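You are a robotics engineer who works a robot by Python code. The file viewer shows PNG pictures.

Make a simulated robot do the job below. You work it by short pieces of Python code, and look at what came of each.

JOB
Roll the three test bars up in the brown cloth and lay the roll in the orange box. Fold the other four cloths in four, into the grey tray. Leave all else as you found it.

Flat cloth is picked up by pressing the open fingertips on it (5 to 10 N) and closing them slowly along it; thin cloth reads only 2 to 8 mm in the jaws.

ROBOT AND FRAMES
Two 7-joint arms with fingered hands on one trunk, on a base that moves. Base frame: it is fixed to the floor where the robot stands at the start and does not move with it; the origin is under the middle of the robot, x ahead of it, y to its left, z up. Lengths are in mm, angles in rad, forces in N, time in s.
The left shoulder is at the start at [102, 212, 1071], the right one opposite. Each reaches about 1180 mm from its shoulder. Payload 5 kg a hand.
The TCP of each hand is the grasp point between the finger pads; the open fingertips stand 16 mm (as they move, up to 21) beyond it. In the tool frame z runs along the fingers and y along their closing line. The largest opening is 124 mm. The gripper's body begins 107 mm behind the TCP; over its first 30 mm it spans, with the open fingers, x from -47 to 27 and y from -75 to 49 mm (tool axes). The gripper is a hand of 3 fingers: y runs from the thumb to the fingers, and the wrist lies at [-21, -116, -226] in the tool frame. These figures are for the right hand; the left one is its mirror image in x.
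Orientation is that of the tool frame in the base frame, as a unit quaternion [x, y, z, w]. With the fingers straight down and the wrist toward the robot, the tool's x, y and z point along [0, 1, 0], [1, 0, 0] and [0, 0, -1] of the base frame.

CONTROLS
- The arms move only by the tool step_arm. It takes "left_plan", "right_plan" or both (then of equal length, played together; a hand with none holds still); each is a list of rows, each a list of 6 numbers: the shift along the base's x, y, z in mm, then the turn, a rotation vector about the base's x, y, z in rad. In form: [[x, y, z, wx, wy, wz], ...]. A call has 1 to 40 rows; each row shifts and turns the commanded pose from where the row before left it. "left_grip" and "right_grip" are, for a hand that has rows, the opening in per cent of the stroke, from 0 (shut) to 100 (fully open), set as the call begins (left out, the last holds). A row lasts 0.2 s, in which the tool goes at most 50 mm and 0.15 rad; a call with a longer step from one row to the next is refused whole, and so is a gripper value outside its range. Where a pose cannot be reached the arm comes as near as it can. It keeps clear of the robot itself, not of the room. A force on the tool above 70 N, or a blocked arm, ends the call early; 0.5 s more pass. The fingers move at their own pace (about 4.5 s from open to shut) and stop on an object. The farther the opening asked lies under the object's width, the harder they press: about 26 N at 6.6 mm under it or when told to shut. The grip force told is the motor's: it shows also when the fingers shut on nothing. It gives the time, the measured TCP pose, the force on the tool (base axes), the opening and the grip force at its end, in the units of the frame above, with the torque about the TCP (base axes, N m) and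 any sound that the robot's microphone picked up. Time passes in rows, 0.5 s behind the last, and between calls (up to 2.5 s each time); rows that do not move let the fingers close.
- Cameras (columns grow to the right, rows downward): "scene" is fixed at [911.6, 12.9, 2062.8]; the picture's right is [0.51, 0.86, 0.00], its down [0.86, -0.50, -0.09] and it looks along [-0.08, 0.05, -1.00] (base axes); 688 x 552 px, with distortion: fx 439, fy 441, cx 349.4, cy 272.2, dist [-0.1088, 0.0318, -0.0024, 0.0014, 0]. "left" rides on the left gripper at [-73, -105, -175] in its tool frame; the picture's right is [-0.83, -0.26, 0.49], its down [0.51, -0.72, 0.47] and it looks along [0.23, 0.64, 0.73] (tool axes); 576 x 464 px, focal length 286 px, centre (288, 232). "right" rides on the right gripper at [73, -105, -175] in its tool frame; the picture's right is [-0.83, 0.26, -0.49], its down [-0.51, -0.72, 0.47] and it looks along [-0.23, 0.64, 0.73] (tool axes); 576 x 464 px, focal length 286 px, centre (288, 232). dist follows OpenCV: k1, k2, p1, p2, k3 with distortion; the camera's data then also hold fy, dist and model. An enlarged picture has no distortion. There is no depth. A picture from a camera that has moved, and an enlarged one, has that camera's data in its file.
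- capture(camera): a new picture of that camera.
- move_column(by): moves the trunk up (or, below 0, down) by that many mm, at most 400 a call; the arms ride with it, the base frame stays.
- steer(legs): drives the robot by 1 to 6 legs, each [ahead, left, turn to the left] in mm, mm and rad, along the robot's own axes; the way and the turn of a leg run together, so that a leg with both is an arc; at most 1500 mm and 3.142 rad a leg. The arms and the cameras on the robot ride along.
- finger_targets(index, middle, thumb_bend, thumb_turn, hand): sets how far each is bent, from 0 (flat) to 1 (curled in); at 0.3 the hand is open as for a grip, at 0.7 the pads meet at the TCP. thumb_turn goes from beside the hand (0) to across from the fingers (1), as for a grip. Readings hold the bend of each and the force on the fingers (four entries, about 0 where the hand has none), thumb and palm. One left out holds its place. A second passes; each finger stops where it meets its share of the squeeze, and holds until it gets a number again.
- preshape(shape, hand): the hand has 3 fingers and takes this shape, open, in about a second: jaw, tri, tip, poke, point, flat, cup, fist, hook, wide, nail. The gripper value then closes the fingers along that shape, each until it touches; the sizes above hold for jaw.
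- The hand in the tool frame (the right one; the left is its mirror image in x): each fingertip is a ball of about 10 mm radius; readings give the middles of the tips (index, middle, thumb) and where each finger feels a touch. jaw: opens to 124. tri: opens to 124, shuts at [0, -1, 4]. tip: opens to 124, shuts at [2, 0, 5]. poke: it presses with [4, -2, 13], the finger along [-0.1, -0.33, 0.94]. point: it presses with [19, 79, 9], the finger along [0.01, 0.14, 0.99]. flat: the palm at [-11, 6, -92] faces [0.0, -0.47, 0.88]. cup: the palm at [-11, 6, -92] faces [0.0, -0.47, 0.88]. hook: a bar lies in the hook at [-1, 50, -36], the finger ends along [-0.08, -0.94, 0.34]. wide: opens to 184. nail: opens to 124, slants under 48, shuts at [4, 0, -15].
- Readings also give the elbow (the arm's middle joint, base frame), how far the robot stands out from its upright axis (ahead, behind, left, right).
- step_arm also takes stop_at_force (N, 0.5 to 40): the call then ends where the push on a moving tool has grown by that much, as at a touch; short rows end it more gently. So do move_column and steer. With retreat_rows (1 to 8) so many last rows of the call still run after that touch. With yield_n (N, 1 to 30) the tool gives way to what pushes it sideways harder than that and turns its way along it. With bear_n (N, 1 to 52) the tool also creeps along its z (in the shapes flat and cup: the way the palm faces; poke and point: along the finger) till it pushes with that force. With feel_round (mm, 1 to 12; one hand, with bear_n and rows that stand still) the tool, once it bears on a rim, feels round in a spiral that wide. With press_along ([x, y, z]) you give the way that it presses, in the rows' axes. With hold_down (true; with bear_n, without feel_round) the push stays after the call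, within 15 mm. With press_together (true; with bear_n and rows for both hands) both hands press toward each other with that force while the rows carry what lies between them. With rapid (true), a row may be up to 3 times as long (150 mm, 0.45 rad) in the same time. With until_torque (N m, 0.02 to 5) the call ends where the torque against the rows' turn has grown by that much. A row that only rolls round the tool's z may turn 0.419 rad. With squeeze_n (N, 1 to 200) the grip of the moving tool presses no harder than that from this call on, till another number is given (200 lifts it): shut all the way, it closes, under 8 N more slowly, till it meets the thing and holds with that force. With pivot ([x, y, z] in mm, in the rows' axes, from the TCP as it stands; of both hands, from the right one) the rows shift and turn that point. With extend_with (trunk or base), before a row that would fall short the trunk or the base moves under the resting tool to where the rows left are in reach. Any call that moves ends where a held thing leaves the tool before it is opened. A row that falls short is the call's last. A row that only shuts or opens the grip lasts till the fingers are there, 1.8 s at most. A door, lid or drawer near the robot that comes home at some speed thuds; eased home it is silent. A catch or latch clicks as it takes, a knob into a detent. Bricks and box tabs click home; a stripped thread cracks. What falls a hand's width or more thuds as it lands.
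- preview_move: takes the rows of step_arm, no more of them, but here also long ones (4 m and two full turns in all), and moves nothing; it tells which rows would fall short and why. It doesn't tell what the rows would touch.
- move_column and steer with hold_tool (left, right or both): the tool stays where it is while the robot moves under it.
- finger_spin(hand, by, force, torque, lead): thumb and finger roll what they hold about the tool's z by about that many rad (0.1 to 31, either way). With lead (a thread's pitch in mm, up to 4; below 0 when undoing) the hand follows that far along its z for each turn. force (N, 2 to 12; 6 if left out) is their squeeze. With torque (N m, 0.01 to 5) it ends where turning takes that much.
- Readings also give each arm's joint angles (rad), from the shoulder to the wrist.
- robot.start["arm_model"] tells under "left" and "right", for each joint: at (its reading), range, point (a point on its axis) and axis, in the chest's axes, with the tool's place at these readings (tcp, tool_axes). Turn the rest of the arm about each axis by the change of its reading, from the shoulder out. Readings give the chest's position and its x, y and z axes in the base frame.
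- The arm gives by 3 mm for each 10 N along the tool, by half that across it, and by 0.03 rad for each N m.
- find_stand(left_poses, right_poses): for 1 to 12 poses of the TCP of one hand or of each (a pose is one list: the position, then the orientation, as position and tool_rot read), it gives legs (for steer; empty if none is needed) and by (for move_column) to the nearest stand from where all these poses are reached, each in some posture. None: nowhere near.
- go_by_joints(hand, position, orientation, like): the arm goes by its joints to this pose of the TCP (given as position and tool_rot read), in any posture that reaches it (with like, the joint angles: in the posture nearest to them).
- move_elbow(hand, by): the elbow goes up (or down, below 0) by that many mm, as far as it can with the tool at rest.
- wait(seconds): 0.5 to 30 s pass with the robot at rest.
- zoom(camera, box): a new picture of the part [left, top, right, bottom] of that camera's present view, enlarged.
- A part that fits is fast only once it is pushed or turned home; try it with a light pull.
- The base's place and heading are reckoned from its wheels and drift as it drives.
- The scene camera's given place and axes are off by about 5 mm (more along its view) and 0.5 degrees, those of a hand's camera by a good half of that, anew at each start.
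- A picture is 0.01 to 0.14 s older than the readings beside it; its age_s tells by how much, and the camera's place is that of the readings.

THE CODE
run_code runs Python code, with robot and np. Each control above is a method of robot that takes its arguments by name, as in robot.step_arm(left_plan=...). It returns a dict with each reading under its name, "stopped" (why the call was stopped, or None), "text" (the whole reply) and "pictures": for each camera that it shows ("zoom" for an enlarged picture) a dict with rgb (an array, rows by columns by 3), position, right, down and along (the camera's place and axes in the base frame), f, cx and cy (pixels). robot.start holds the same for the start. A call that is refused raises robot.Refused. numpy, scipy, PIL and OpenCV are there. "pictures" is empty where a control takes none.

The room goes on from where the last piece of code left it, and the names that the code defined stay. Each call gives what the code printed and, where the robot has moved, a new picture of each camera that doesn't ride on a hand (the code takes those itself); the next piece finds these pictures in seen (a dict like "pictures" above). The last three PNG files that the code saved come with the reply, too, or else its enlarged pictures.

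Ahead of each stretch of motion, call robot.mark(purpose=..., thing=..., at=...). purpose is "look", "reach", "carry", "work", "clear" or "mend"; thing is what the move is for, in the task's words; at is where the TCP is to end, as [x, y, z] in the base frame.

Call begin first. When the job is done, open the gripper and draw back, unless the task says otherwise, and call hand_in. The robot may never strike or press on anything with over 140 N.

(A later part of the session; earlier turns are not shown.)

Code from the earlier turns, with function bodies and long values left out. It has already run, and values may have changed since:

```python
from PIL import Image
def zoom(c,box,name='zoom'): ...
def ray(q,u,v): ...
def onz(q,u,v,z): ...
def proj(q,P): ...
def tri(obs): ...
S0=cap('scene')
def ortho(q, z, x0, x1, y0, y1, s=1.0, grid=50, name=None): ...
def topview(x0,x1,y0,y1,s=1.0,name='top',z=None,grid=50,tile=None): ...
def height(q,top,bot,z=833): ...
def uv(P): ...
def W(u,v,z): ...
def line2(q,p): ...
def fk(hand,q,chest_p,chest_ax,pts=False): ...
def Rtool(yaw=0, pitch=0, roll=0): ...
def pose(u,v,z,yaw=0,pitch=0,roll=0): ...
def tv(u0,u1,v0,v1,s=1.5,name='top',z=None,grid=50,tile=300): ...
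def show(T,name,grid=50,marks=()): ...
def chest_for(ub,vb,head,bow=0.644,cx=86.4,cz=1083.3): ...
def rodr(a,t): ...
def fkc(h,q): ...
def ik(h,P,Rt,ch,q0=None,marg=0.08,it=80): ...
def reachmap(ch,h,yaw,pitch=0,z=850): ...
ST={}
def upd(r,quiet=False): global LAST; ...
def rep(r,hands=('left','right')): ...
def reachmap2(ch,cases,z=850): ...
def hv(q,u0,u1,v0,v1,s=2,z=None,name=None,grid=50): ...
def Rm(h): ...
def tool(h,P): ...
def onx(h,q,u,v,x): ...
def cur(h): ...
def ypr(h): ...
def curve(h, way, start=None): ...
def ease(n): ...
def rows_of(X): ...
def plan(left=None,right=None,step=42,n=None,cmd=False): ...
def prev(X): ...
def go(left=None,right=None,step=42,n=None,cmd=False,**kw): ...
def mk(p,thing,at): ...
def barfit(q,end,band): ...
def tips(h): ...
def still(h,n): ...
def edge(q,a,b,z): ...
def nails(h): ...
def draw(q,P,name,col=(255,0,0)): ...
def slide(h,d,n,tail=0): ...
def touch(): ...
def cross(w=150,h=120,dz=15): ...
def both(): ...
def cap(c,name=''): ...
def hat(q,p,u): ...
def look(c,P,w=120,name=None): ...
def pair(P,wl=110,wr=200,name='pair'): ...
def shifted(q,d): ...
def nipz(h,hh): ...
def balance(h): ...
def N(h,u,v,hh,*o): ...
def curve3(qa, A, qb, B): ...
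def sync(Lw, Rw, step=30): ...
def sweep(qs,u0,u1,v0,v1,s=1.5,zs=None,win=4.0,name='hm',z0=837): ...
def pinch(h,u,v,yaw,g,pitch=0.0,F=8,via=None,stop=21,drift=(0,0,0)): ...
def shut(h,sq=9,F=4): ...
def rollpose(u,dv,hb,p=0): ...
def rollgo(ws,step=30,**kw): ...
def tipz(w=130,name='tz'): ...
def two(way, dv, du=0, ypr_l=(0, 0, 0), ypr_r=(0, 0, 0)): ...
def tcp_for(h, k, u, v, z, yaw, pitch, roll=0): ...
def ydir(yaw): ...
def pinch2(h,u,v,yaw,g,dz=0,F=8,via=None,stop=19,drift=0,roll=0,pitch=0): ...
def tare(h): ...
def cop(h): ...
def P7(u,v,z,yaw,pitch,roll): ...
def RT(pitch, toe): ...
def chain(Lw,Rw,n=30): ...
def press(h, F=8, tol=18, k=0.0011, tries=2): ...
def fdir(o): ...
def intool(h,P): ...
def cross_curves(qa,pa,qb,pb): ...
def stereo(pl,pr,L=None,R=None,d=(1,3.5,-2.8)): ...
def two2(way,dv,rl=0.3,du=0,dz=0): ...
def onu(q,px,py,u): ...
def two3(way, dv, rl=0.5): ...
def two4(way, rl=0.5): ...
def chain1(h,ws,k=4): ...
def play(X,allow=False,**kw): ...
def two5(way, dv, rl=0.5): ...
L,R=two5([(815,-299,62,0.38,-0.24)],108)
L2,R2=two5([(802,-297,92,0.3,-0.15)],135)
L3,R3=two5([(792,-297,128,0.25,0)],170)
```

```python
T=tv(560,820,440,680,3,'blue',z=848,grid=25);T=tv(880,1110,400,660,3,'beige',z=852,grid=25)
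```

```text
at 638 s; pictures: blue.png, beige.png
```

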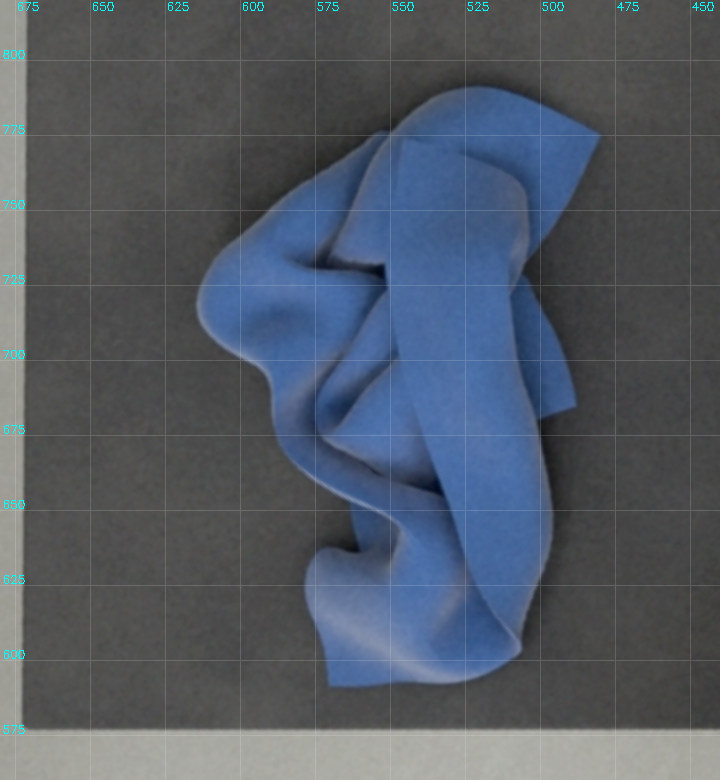

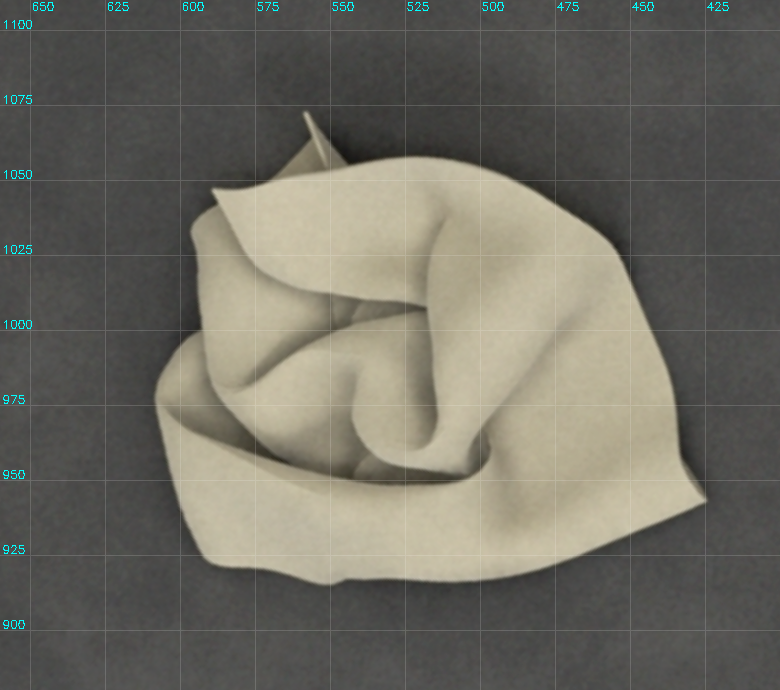

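```python
mk('reach','blue cloth',(640,500,930))
go([(760,100,985,0,0.25,-0.35),(690,400,975,0.1,0.2,-0.15),(660,470,970,0.2,0.2,0)],[(780,-150,985,0.3,0.2,0.3),(790,200,965,0.9,0.3,0.1)],step=46,lg=44,rg=40)
print(ST['left_joint angles'],ST['right_joint angles'])
Lf,Rf=both();b=look('right',W(690,545,855),170,'b')
```

```text
t 641.5 stopped stopped in row 17 (left hand): the arm was blocked (forearm on something outside); the commanded pose is now the measured one
  left uvz [674.7 433.6 974.1] F [ 0.1 -0.7 -0.2] gap 43.5 gf 0.0 ff [0.1, 0.1, 0.0, 0.0, 0.0, 0.1] elb [ 169.  723. 1243.]
  right uvz [786.8 168.2 969. ] F [-0.1 -1.4  0.6] gap 39.2 gf 0.1 ff [0.0, 0.1, 0.0, 0.1, 0.1, 0.1] elb [ 479. -332.  988.]
  >> ['the left forearm leant on something, up to 41 N', 'stops so far: 1', 'stopped in row 17 (left hand): the arm was blocked (forearm on something outside); the commanded pose is now the measured one']
Traceback (most recent call last):
  File "code217", line 2, in <module>
    go([(760,100,985,0,0.25,-0.35),(690,400,975,0.1,0.2,-0.15),(660,470,970,0.2,0.2,0)],[(780,-150,985,0.3,0.2,0.3),(790,200,965,0.9,0.3,0.1)],step=46,lg=44,rg=40)
    ~~^^^^^^^^^^^^^^^^^^^^^^^^^^^^^^^^^^^^^^^^^^^^^^^^^^^^^^^^^^^^^^^^^^^^^^^^^^^^^^^^^^^^^^^^^^^^^^^^^^^^^^^^^^^^^^^^^^^^^^^^^^^^^^^^^^^^^^^^^^^^^^^^^^^^^^^^^^^^^
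  File "code17", line 49, in go
    def go(left=None,right=None,step=42,n=None,cmd=False,**kw): return play(plan(left,right,step,n,cmd),**kw)
                                                                       ~~~~^^^^^^^^^^^^^^^^^^^^^^^^^^^^^^^^^^
  File "code194", line 4, in play
    if r['stopped'] and not allow: raise RuntimeError('stopped: '+str(r['stopped']))
                                   ^^^^^^^^^^^^^^^^^^^^^^^^^^^^^^^^^^^^^^^^^^^^^^^^^
RuntimeError: stopped: stopped in row 17 (left hand): the arm was blocked (forearm on something outside); the commanded pose is now the measured one
at 642 s; pictures: scene
```

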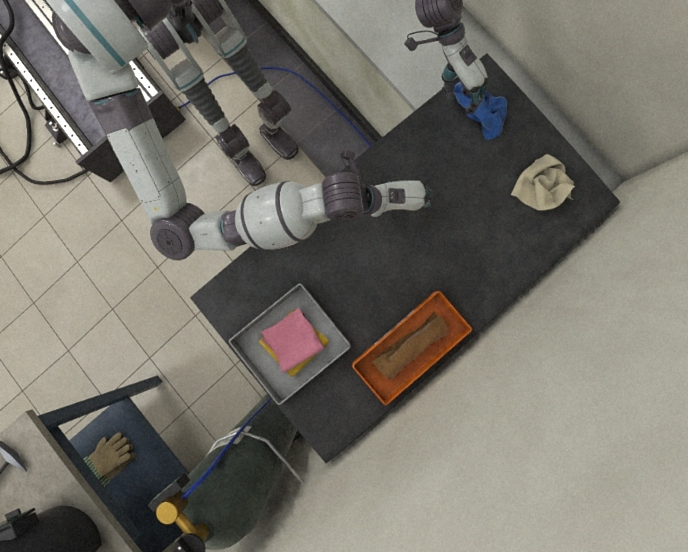

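```python
R_hit=cap('right','r0')
mk('mend','left elbow clear of the window side',(675,434,974))
r=upd(robot.move_elbow(hand='left',by=-260));print([l for l in r['text'].split('\n') if 'lean' in l or 'stop' in l]);print(ST['left_joint angles'])
Lf,Rf=both()
```

```text
t 645.4 stopped None
  left uvz [675.  435.6 972.3] F [ 0.2 -0.4  0. ] gap 43.5 gf 0.0 ff [0.1, 0.0, 0.1, 0.0, 0.1, 0.1] elb [154. 632. 981.]
  right uvz [787.4 170.5 968. ] F [ 0.2 -1.2  0.8] gap 39.2 gf 0.0 ff [0.0, 0.1, 0.0, 0.0, 0.0, 0.0] elb [ 479. -332.  988.]
['the left forearm leant on something, up to 16 N', 'stops so far: 1']
[0.44, 0.93, 0.117, 2.267, 0.653, -1.319, 0.663]
at 645 s; pictures: scene, r0.png, both.png
```

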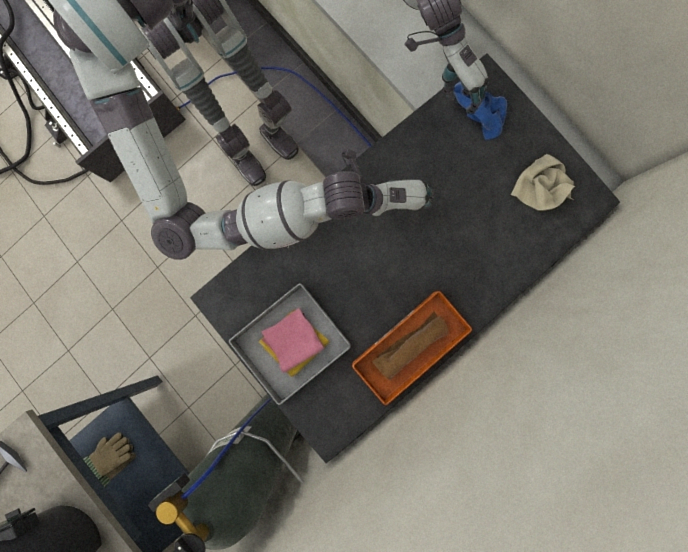

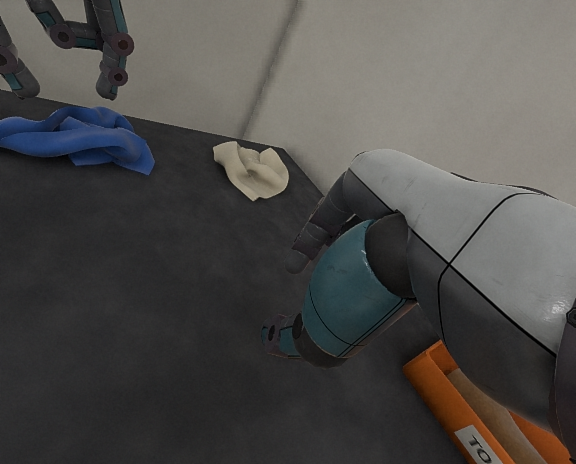

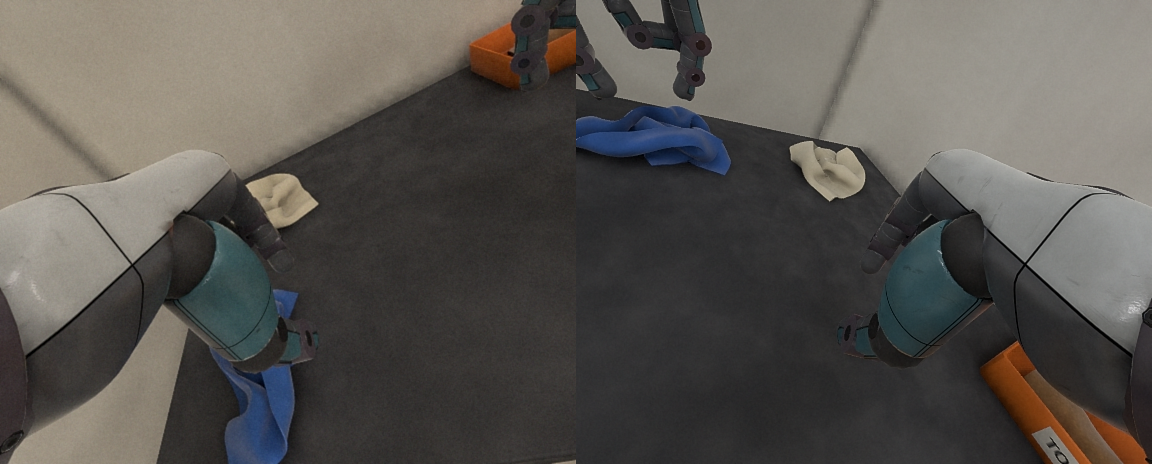

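```python
def elbow_worst(x):
    ch=np.array(ST['chest position']);ax=np.array(ST['chest axes'])
    S=uv(ch+20*ax[0]+211.7*ax[1]);out=[]
    for p in x:
        w=p[:3]+uv(Rtool(*p[3:])@np.array([21,-116,-226.]));d=w-S;D=np.linalg.norm(d);d/=D
        a_=(480**2-443**2+D*D)/(2*D);r_=np.sqrt(max(0,480**2-a_*a_));out.append(S[1]+a_*d[1]+r_*np.sqrt(1-d[1]**2))
    return np.array(out)
_play1=play
def play(X,vmax=700,**kw):
    if 'left' in X:
        e=elbow_worst(X['left'])
        if e[1:].max()>max(vmax,e[0]+1): print('ELBOW',e.round());raise RuntimeError('left elbow could reach the blind')
    return _play1(X,**kw)
print(elbow_worst([np.r_[cur('left')[0],ypr('left')]]))
b=zoom('right',[0,70,170,207],'b');a=zoom('left',[150,270,390,464],'a');c=zoom('scene',[445,70,525,134],'s')
```

```text
[722.777]
at 645 s; pictures: b.png, a.png, s.png
```

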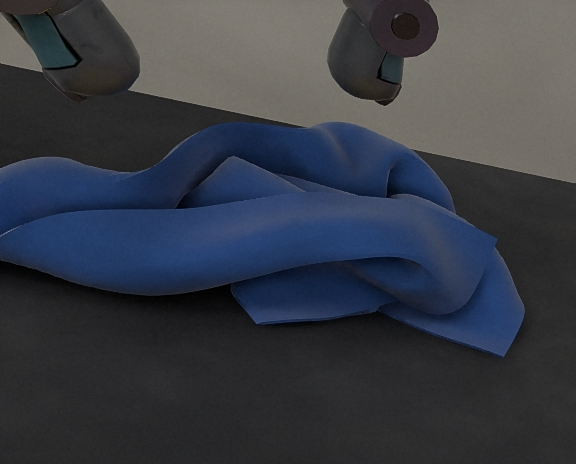

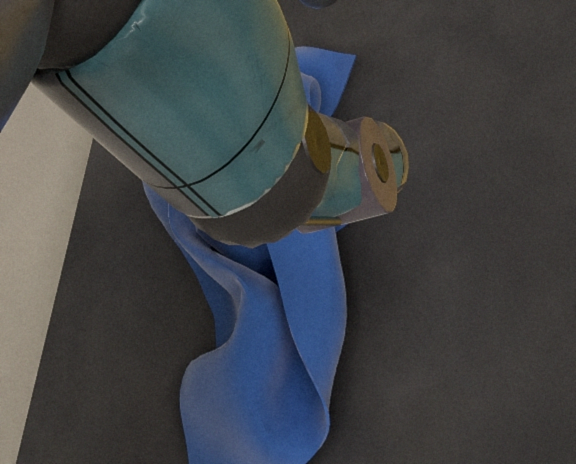

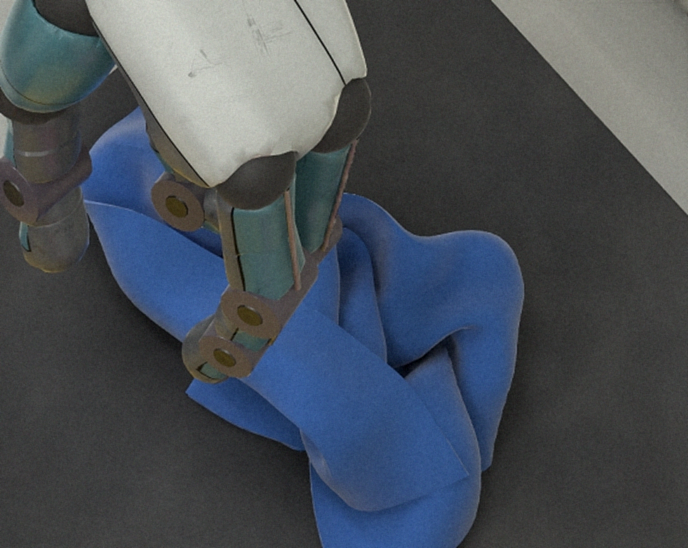

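```python
cs=shifted(c,(5,2,0))
for nm,o_ in dict(topcorner=[(b,496,240),(cs,468,477)],low1=[(b,258,323),(cs,187,393)],tip=[(b,504,356),(a,355,55)],slit=[(b,386,197),(cs,405,377)],rollend=[(b,450,313),(cs,360,510)],peak=[(b,233,156),(cs,338,245)]).items():
    P,e=tri(o_);print(nm,uv(P).round(1),e)
print('free edge')
for Pq,e in cross_curves(cs,[(455,450),(430,410),(405,377),(370,350),(335,320)],b,[(496,240),(470,222),(430,202),(386,197),(300,193),(220,203),(130,210),(50,215)]): print(uv(Pq).round(),e)
print('roll side')
for Pq,e in cross_curves(cs,[(330,495),(312,465),(303,432),(270,400),(240,372)],b,[(455,313),(432,305),(420,275),(380,258),(320,262),(240,280),(160,295),(80,285)]): print(uv(Pq).round(),e)
```

```text
topcorner [781.  536.  867.2] [0.6, 0.6]
low1 [688.7 496.3 835.9] [0.3, 0.3]
tip [776.8 484.4 837.9] [1.5, 1.5]
slit [738.3 539.8 875.8] [2.8, 2.8]
rollend [761.8 513.9 838.8] [0.8, 0.8]
peak [686.5 555.  874. ] [2.6, 2.6]
free edge
[772. 536. 872.] [0.2, 0.2]
[756. 535. 879.] [0.2, 0.2]
[742. 536. 880.] [0.2, 0.2]
[726. 534. 879.] [0.1, 0.1]
[709. 533. 876.] [0.2, 0.2]
roll side
[753. 504. 849.] [0.1, 0.1]
[743. 496. 868.] [0.0, 0.0]
[732. 501. 869.] [0.0, 0.0]
[715. 502. 866.] [0.0, 0.0]
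[698. 506. 856.] [0.1, 0.1]
at 645 s; pictures: none, as the robot has not moved
```

```python
mk('reach','blue cloth',(755,517,868))
go([(725,460,965,-0.5,0.1,0),(755,517,925,-1.45,0,0),(755,517,872,-1.45,0,0)],step=40,lg=48);print(ST['left_joint angles'])
a=look('left',np.array(ST['left_position']),260);b=look('right',W(750,520,865),130);Image.fromarray(np.hstack([a['rgb'],b['rgb']])).save('pair.png')
```

```text
t 649.3 stopped None
  left uvz [754.7 516.6 871.3] F [ 0.2 -0.3  0. ] gap 46.7 gf 0.0 ff [0.1, 0.0, 0.0, 0.0, 0.1, 0.0] elb [ 325.  613. 1034.]
  >> ['stops so far: 1']
[1.061, 0.901, -0.358, 1.319, 1.595, -1.644, -1.351]
at 650 s; pictures: scene, pair.png
```

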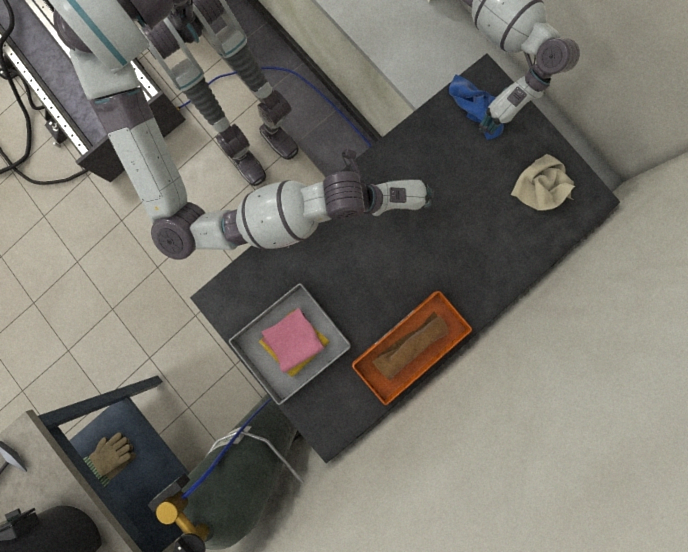

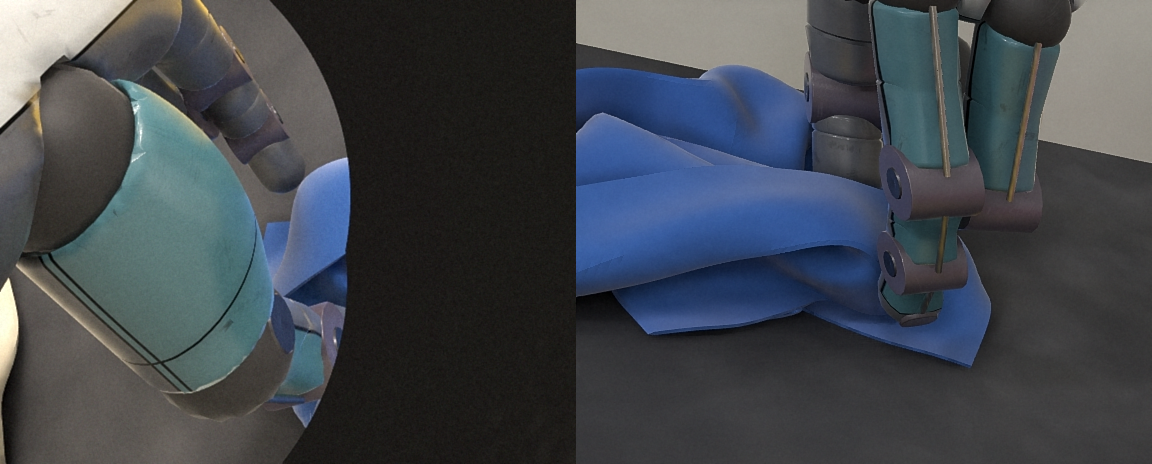

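```python
play({'left':slide('left',[0,0,-6],3,9)},lg=0,squeeze_n=10);print(ST['left_fingertips'])
b=look('right',W(750,520,865),130,'b')
assert ST['left_grip_force']>7
mk('carry','blue cloth, lift it to hang',(830,110,1215))
X=plan([(760,505,930,-1.4,0.05,0),(790,420,1120,-1.1,0.3,0),(820,250,1215,-0.8,0.45,0),(830,130,1215,-0.6,0.5,0)],
       [(800,20,1000,0.6,0.45,0.5),(810,-90,1040,0.4,0.5,0.7)],step=36)
print(elbow_worst(X['left']).round())
play(X,hold=5);print(ST['left_joint angles'],ST['right_joint angles'])
Lf,Rf=both();c=zoom('scene',[350,150,480,254],'s')
```

```text
t 652.5 stopped None
  left uvz [755.  516.9 865.9] F [-0.1 -0.2  0.1] gap 0.0 gf 9.6 ff [0.0, 0.0, 0.0, 0.0, 0.0, 0.0] elb [ 325.  612. 1032.]
  >> ['stops so far: 1']
[[-3.6, 4.4, 5.6], [11.9, -4.3, -67.3], [-0.2, -15.8, 3.6]]
[670. 672. 675. 679. 682. 684. 687. 689. 690. 691. 690. 688. 685. 680. 674. 666. 656. 642. 629. 623.]
t 657.4 stopped None
  left uvz [ 830.3  130.  1215. ] F [ 0.3 -0.2 -0.4] gap 0.0 gf 10.2 ff [0.1, 0.0, 0.0, 0.1, 0.0, 0.0] elb [ 460.  504. 1047.]
  right uvz [ 810.5  -90.5 1040.1] F [ 0.6 -1.8  1.1] gap 39.2 gf 0.0 ff [0.0, 0.1, 0.0, 0.0, 0.1, 0.0] elb [ 336. -496.  978.]
  >> ['stops so far: 1']
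[1.365, 0.602, -0.461, 1.995, 0.916, -1.267, 0.262] [0.998, 0.757, -0.442, 1.82, 1.564, -0.763, 0.038]
at 659 s; pictures: scene, b.png, both.png, s.png
```

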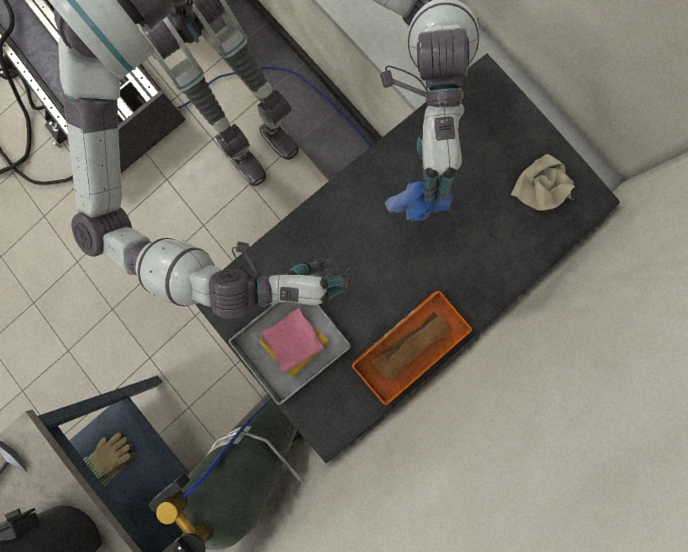

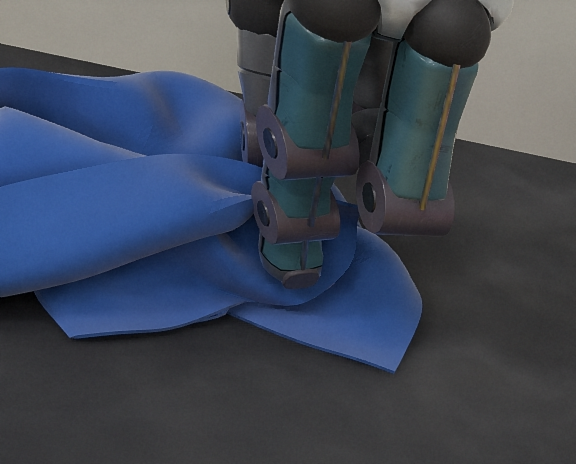

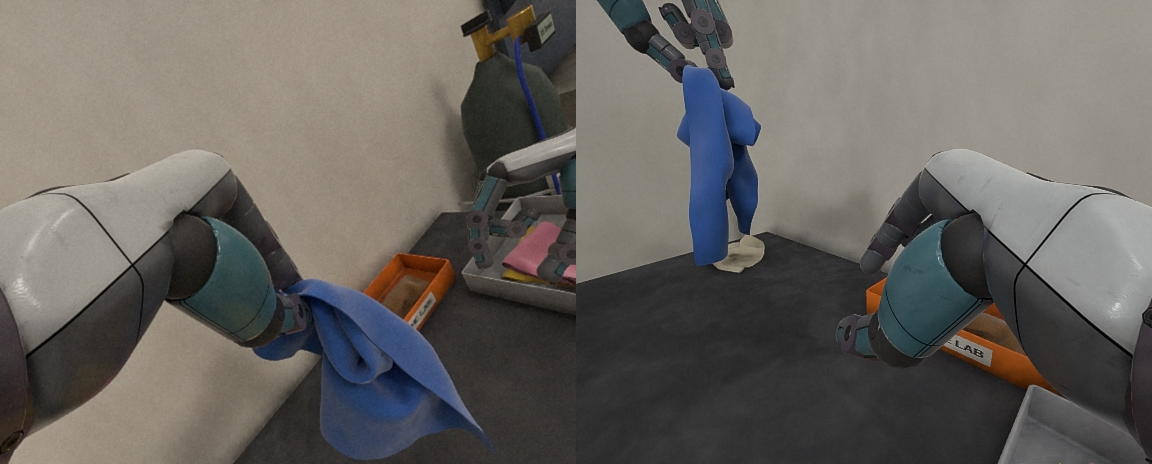

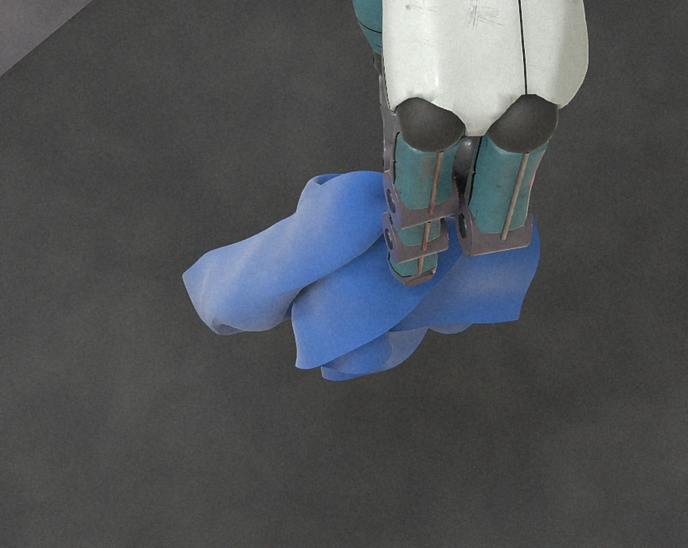

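```python
b=zoom('right',[20,50,300,276],'b');a=zoom('left',[240,255,500,464],'a');c=zoom('scene',[378,172,462,239],'s')
```

```text
at 660 s; pictures: b.png, a.png, s.png
```

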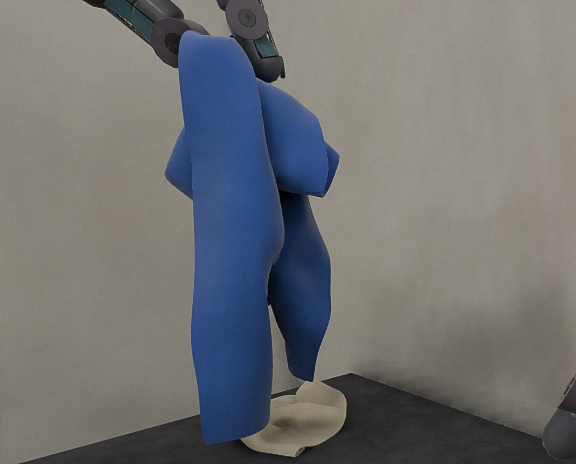

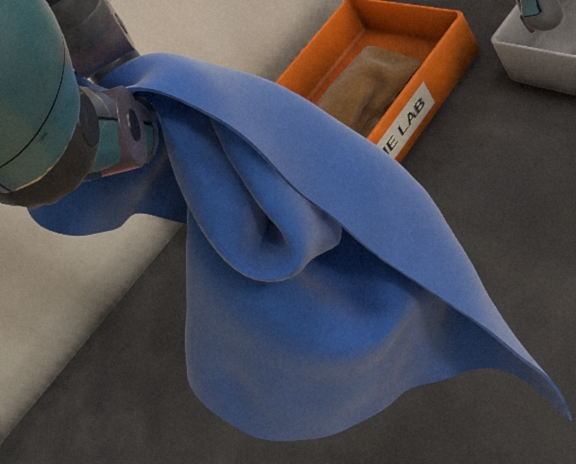

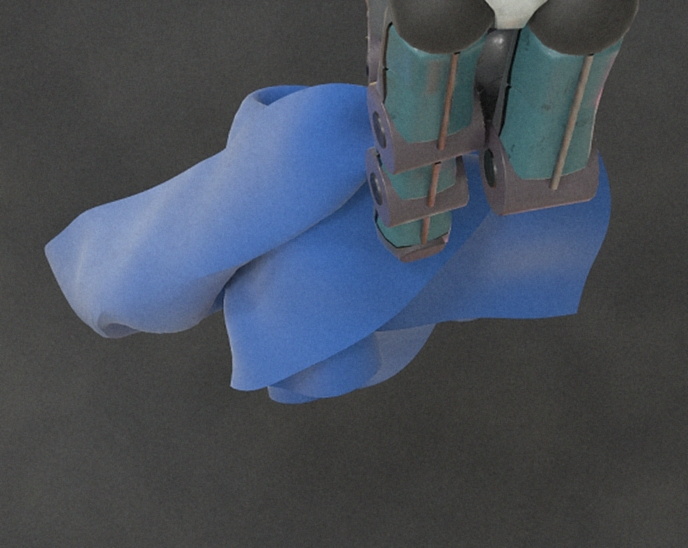

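```python
cs=shifted(c,(5,2,0))
P,e=tri([(b,205,445),(a,572,421)]);print(uv(P).round(1),e)
P3,e=tri([(b,205,445),(a,572,421),(cs,45,248)]);print(uv(P3).round(1),e)
print('edge up')
for Pq,e in cross_curves(b,[(201,420),(197,380),(191,340),(194,260),(190,180)],a,[(572,421),(555,385),(515,348),(440,300),(350,232),(280,170),(230,125),(170,95)]): print(uv(Pq).round(),e)
print('lower edge')
for Pq,e in cross_curves(a,[(555,408),(530,385),(500,371),(460,373),(420,387)],b,[(205,445),(230,441),(250,436),(268,424),(271,400)]): print(uv(Pq).round(),e)
```

```text
[ 756.3   90.4 1026.3] [0.1, 0.1]
[ 755.7   91.3 1026.8] [1.0, 0.9, 1.5]
edge up
[ 756.   89. 1040.] [0.0, 0.0]
[ 759.   90. 1059.] [0.0, 0.0]
[ 761.   94. 1078.] [0.0, 0.0]
[ 772.  103. 1114.] [0.1, 0.1]
[ 780.  111. 1150.] [0.0, 0.0]
lower edge
[ 762.   89. 1026.] [0.0, 0.0]
[ 772.   87. 1025.] [0.0, 0.0]
[ 782.   89. 1026.] [0.0, 0.0]
[ 792.   99. 1028.] [0.0, 0.0]
[ 800.  113. 1031.] [0.1, 0.1]
at 660 s; pictures: none, as the robot has not moved
```

```python
o=(-0.57,0,1.5);T=np.array([829,53,1039.]);pre=T-75*fdir(o)
mk('reach','blue cloth, a hanging corner',T)
go([(830,130,1215,0.4,0.5,0)],[(795,-60,1042,-0.1,0.25,1.1),(*pre,*o)],step=30,rg=36,hold=6);print(ST['left_joint angles'],ST['right_joint angles'])
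Lf,Rf=both();b=look('right',W(824,46,1030),200,'b');c=zoom('scene',[360,185,450,257],'s')
```

```text
t 664.8 stopped None
  left uvz [ 830.5  130.4 1214.9] F [ 0.4 -0.6 -0.6] gap 0.0 gf 10.3 ff [0.1, 0.1, 0.0, 0.0, 0.0, 0.0] elb [ 533.  391. 1070.]
  right uvz [ 788.9  -10.1 1044.8] F [ 0.8 -2.4  1.4] gap 38.1 gf 0.1 ff [0.0, 0.0, 0.0, 0.0, 0.1, 0.0] elb [ 214. -246.  798.]
  >> ['stops so far: 1']
[1.518, 0.36, -0.761, 2.023, -0.028, -2.004, 0.93] [0.569, 0.159, -0.197, 2.142, 0.278, -0.712, 1.489]
at 665 s; pictures: scene, both.png, b.png, s.png
```

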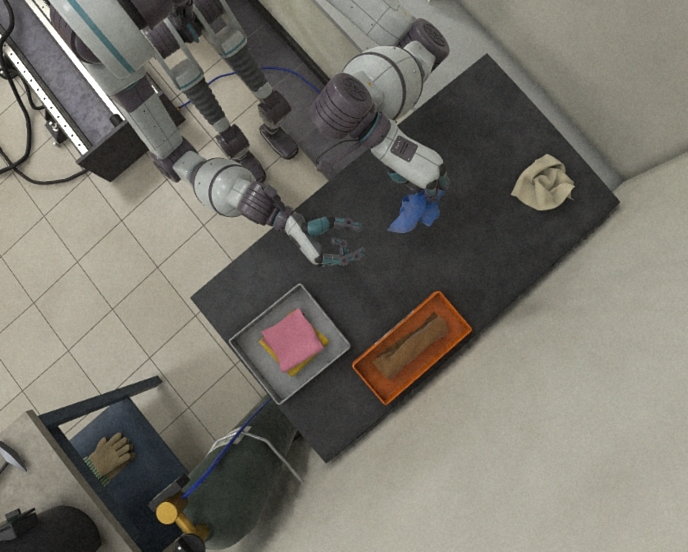

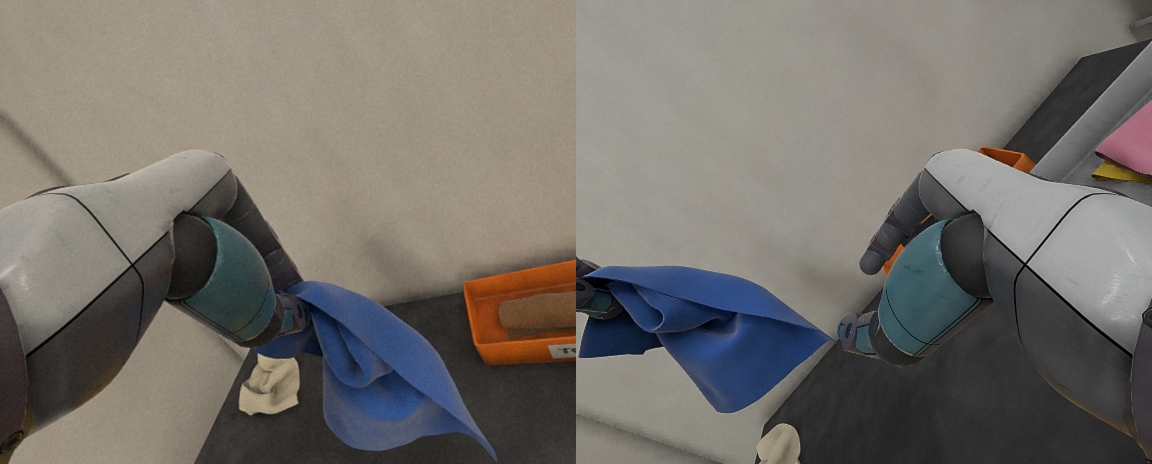

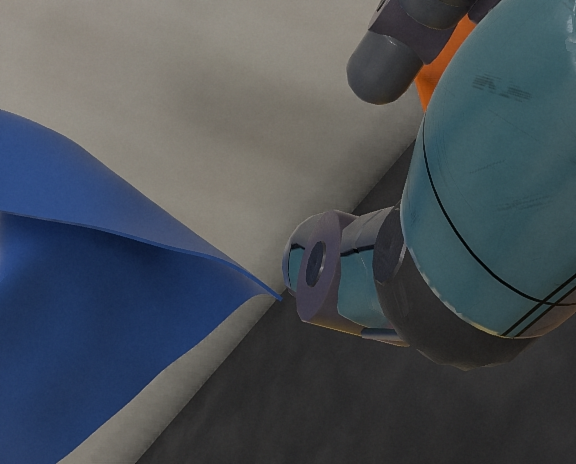

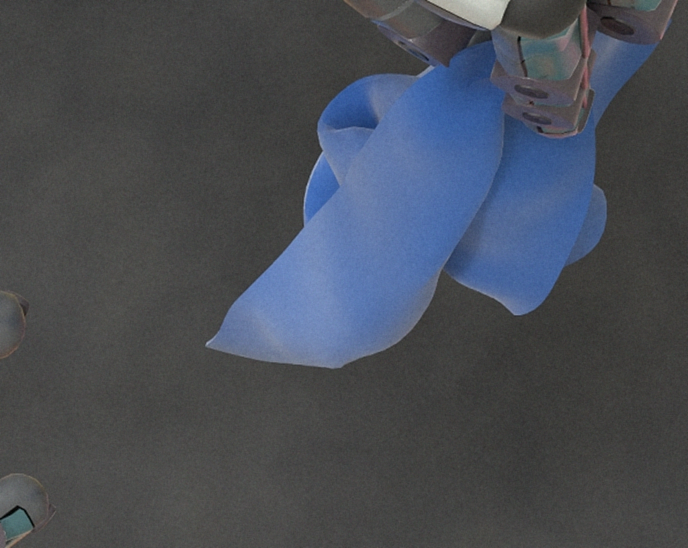

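```python
cs=shifted(c,(5,3,0))
P,e=tri([(b,282,300),(cs,206,346)]);print(uv(P).round(1),e,intool('right',P))
P2,e=tri([(b,282,300),(Lf,497,461)]);print(uv(P2).round(1),e)
for px in[(260,358),(330,367)]: print(uv(onz(cs,*px,P[2])).round(1))
C=uv(P);o=(-0.65,0,1.5);T=C+11*fdir(o)+np.array([0,0,14])+2*ydir(o[0]);print(T)
go(right=[(*(T-40*fdir(o)),*o),(*T,*o)],step=24,hold=1)
b=look('right',np.array(ST['right_position']),200,'b');c=zoom('scene',[360,185,450,257],'s')
```

```text
[ 811.5   57.5 1023.6] [1.9, 1.9] [-16.3 -17.6  70.3]
[ 809.2   53.9 1026.2] [3.3, 3.3]
[ 826.5   66.3 1023.6]
[ 843.    81.3 1023.6]
[ 819.696   64.976 1036.862]
t 666.6 stopped None
  right uvz [ 819.2   65.7 1037.7] F [ 0.6 -2.1  1.3] gap 38.1 gf 0.1 ff [0.0, 0.1, 0.1, 0.1, 0.0, 0.0] elb [ 256. -231.  807.]
  >> ['stops so far: 1']
at 667 s; pictures: scene, b.png, s.png
```

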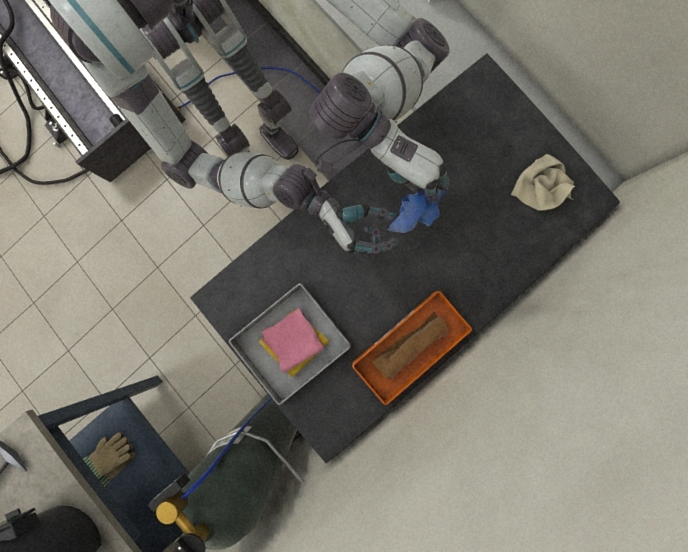

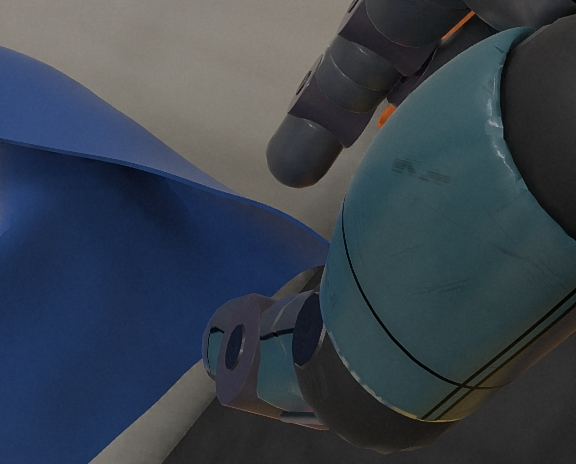

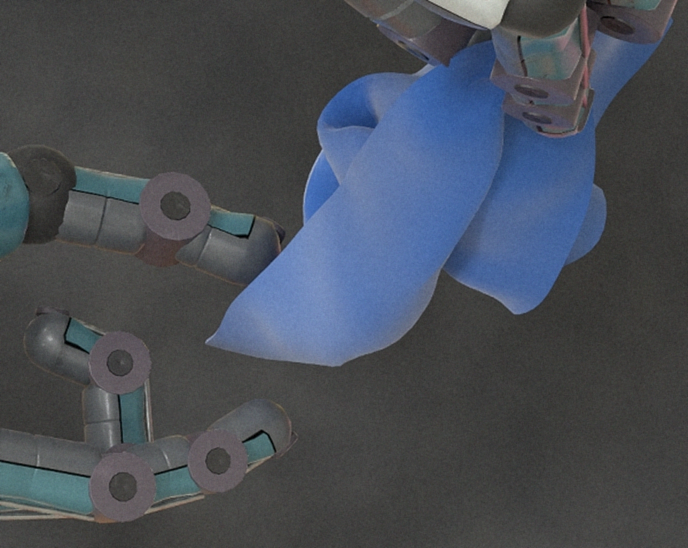

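```python
play({'right':still('right',11)},rg=0,squeeze_n=10);print(ST['right_fingertips'])
b=look('right',np.array(ST['right_position']),200,'b0')
mk('work','blue cloth, let it fall open',(830,0,1205))
Lw=[(835,165,1180,0.15,0.45,-0.15),(835,160,1090,-0.15,0.45,-0.4)]
Rw=[(822,10,1110,-0.35,0.15,1.05),(830,0,1205,0,0.35,0.45)]
X=sync(Lw,Rw,step=34);print(np.linalg.norm(X['left'][:,:3]-X['right'][:,:3],axis=1).round())
play(X);Lf,Rf=both()
```

```text
t 671.4 stopped None
  right uvz [ 819.2   65.5 1037.3] F [ 0.6 -2.4  1.2] gap 0.0 gf 9.9 ff [0.1, 0.1, 0.1, 0.0, 0.0, 0.0] elb [ 256. -231.  807.]
  >> ['stops so far: 1']
[[4.2, 6.7, 5.9], [-13.7, -3.1, -71.7], [0.4, -10.3, 5.3]]
[189. 187. 182. 179. 178. 176. 173. 168. 163. 161. 162. 165. 172. 183. 193. 197.]
t 675.0 stopped None
  left uvz [ 834.8  159.6 1090.3] F [ 0.1 -0.4 -0.2] gap 0.0 gf 9.9 ff [0.1, 0.0, 0.0, 0.0, 0.0, 0.0] elb [376. 516. 962.]
  right uvz [ 830.2    0.1 1204.1] F [ 0.4 -1.4  0.6] gap 0.0 gf 9.8 ff [0.0, 0.0, 0.0, 0.0, 0.0, 0.1] elb [ 483. -441. 1099.]
  >> ['stops so far: 1']
at 675 s; pictures: scene, b0.png, both.png
```

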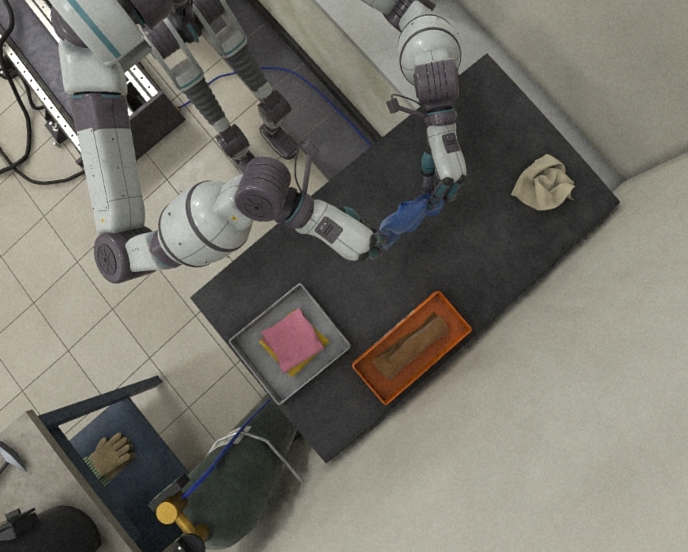

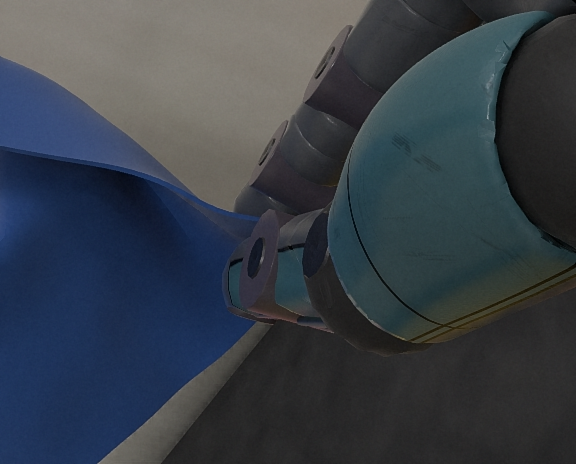

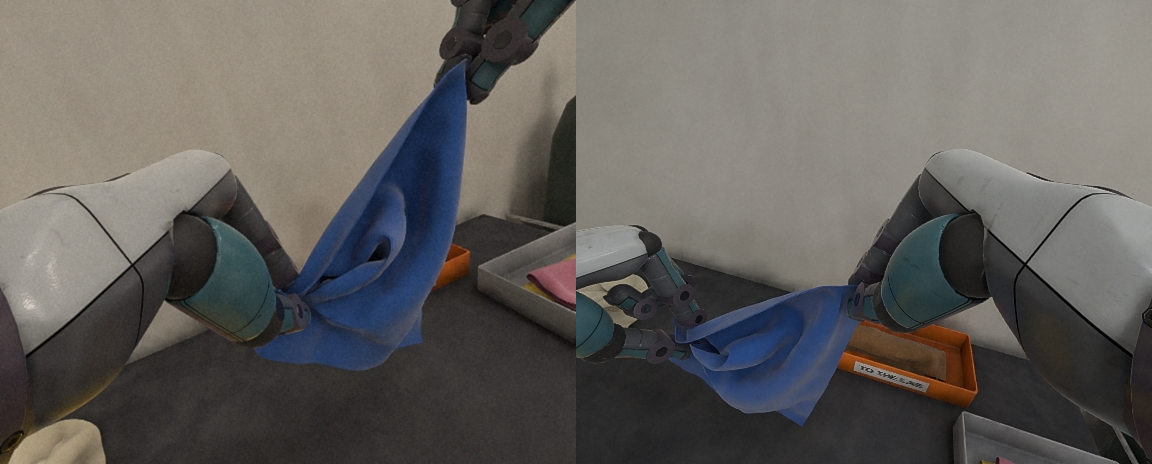

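```python
go([(835,120,1050,-0.15,0.4,-0.5)],step=26,quiet=True)
play({'left':slide('left',[0,4,0],2,3)},lg=45,quiet=True)
go([(825,200,1030,-0.2,0.35,-0.85)],step=30,hold=8)
Lf,Rf=both();a=look('left',W(830,0,1020),400,'a');c=zoom('scene',[340,205,430,277],'s')
```

```text
>> ['stops so far: 1']
  >> ['stops so far: 1']
t 681.8 stopped None
  left uvz [ 824.6  200.5 1030.2] F [ 0.4 -0.7 -0.3] gap 46.4 gf 0.1 ff [0.0, 0.0, 0.1, 0.1, 0.0, 0.1] elb [322. 532. 936.]
  >> ['stops so far: 1']
at 683 s; pictures: scene, both.png, a.png, s.png
```

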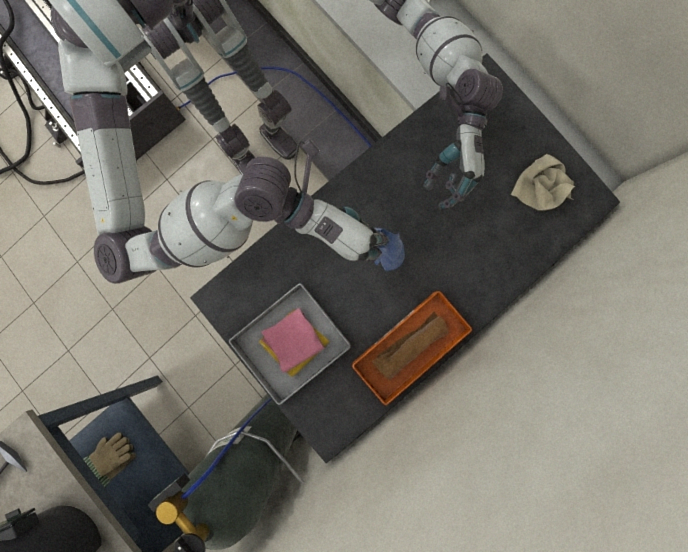

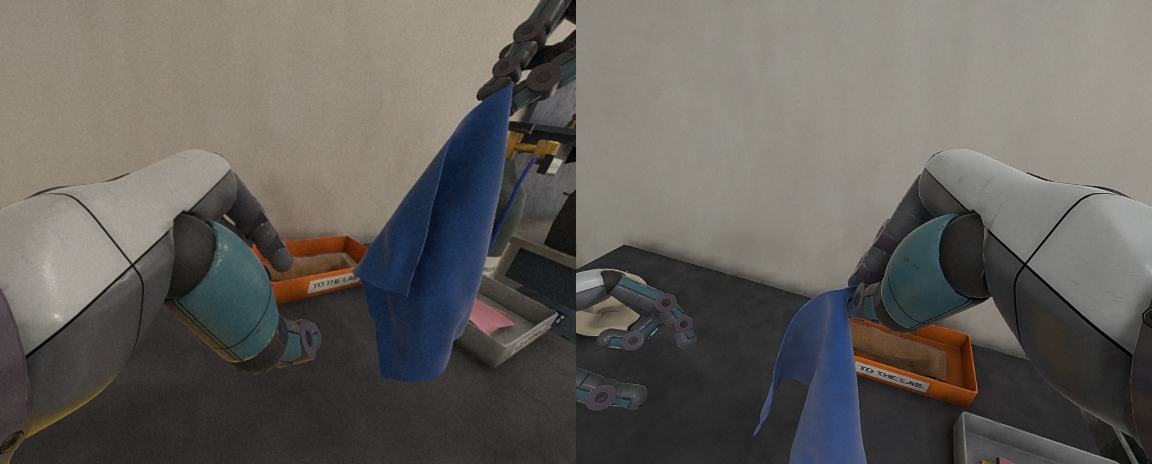

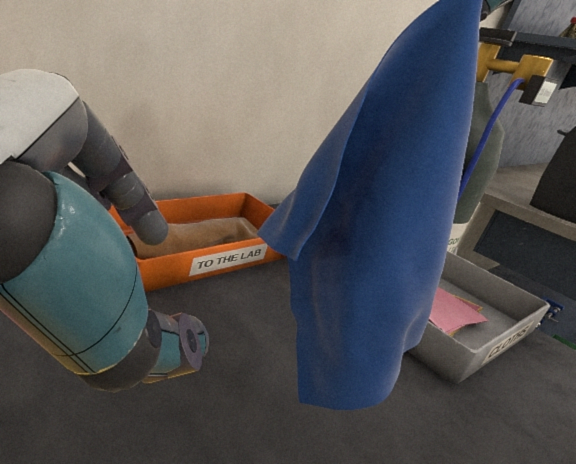

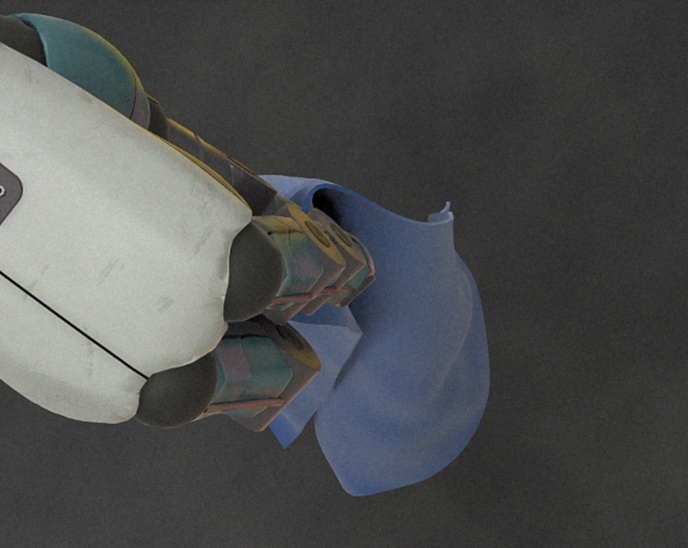

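```python
a=zoom('left',[340,220,460,317],None);b=zoom('right',[130,360,260,464],None);Image.fromarray(np.hstack([a['rgb'],b['rgb']])).save('p0.png')
cs=shifted(c,(5,2,0))
P,e=tri([(Lf,407,296),(Rf,178,435),(cs,449,203)]);print(uv(P).round(1),e,np.linalg.norm(P-np.array(ST['right_position'])))
for Pq,e in cross_curves(Lf,[(400,294),(390,291),(375,285),(360,278)],Rf,[(178,435),(186,425),(192,408),(200,392),(207,378),(222,380)]): print(uv(Pq).round(),e)
for Pq,e in cross_curves(Lf,[(410,285),(415,270),(424,245)],Rf,[(178,435),(185,410),(197,380),(202,355),(215,320)]): print('up',uv(Pq).round(),e)
```

```text
[ 812.3   75.2 1005.7] [11.9, 11.5, 19.8] 212.96191572421398
[ 807.   75. 1010.] [0.1, 0.1]
[ 817.   76. 1007.] [0.2, 0.2]
[ 834.   78. 1004.] [0.1, 0.1]
[ 853.   79. 1000.] [0.1, 0.1]
up [ 801.   75. 1025.] [0.3, 0.3]
up [ 804.   73. 1040.] [0.1, 0.1]
up [ 807.   69. 1064.] [0.3, 0.3]
at 685 s; pictures: p0.png
```

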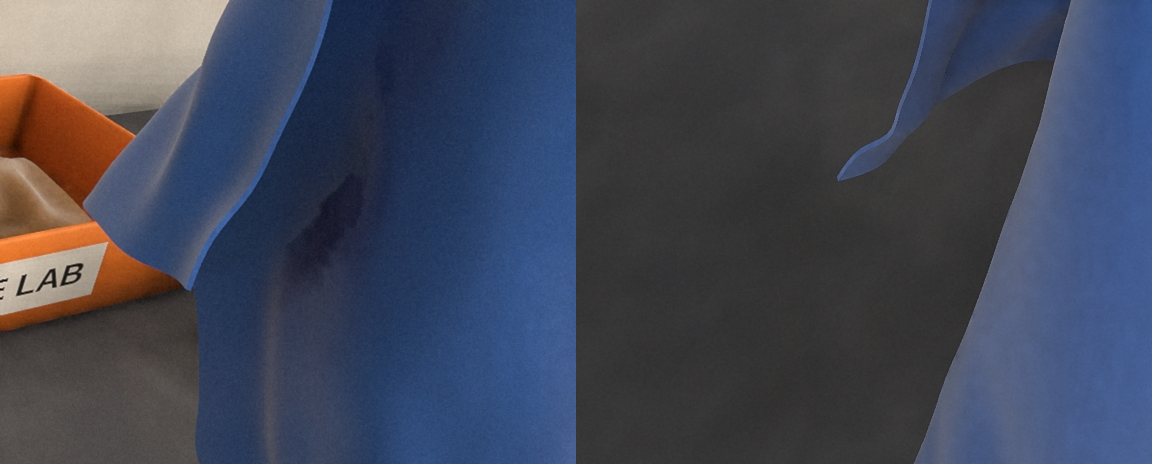

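```python
def trio(P,wl=120,wr=130,ws=70):
    a=look('left',P,wl);b=look('right',P,wr)
    p=proj(S0,P-W(5,2,0))[0];c=zoom('scene',[p[0]-ws/2,p[1]-ws*0.4,p[0]+ws/2,p[1]+ws*0.4],'s')
    Image.fromarray(np.hstack([a['rgb'],b['rgb']])).save('pair.png');return a,b,shifted(c,(5,2,0))
a,b,cs=trio(W(815,70,1008))
```

```text
at 685 s; pictures: s.png, pair.png
```

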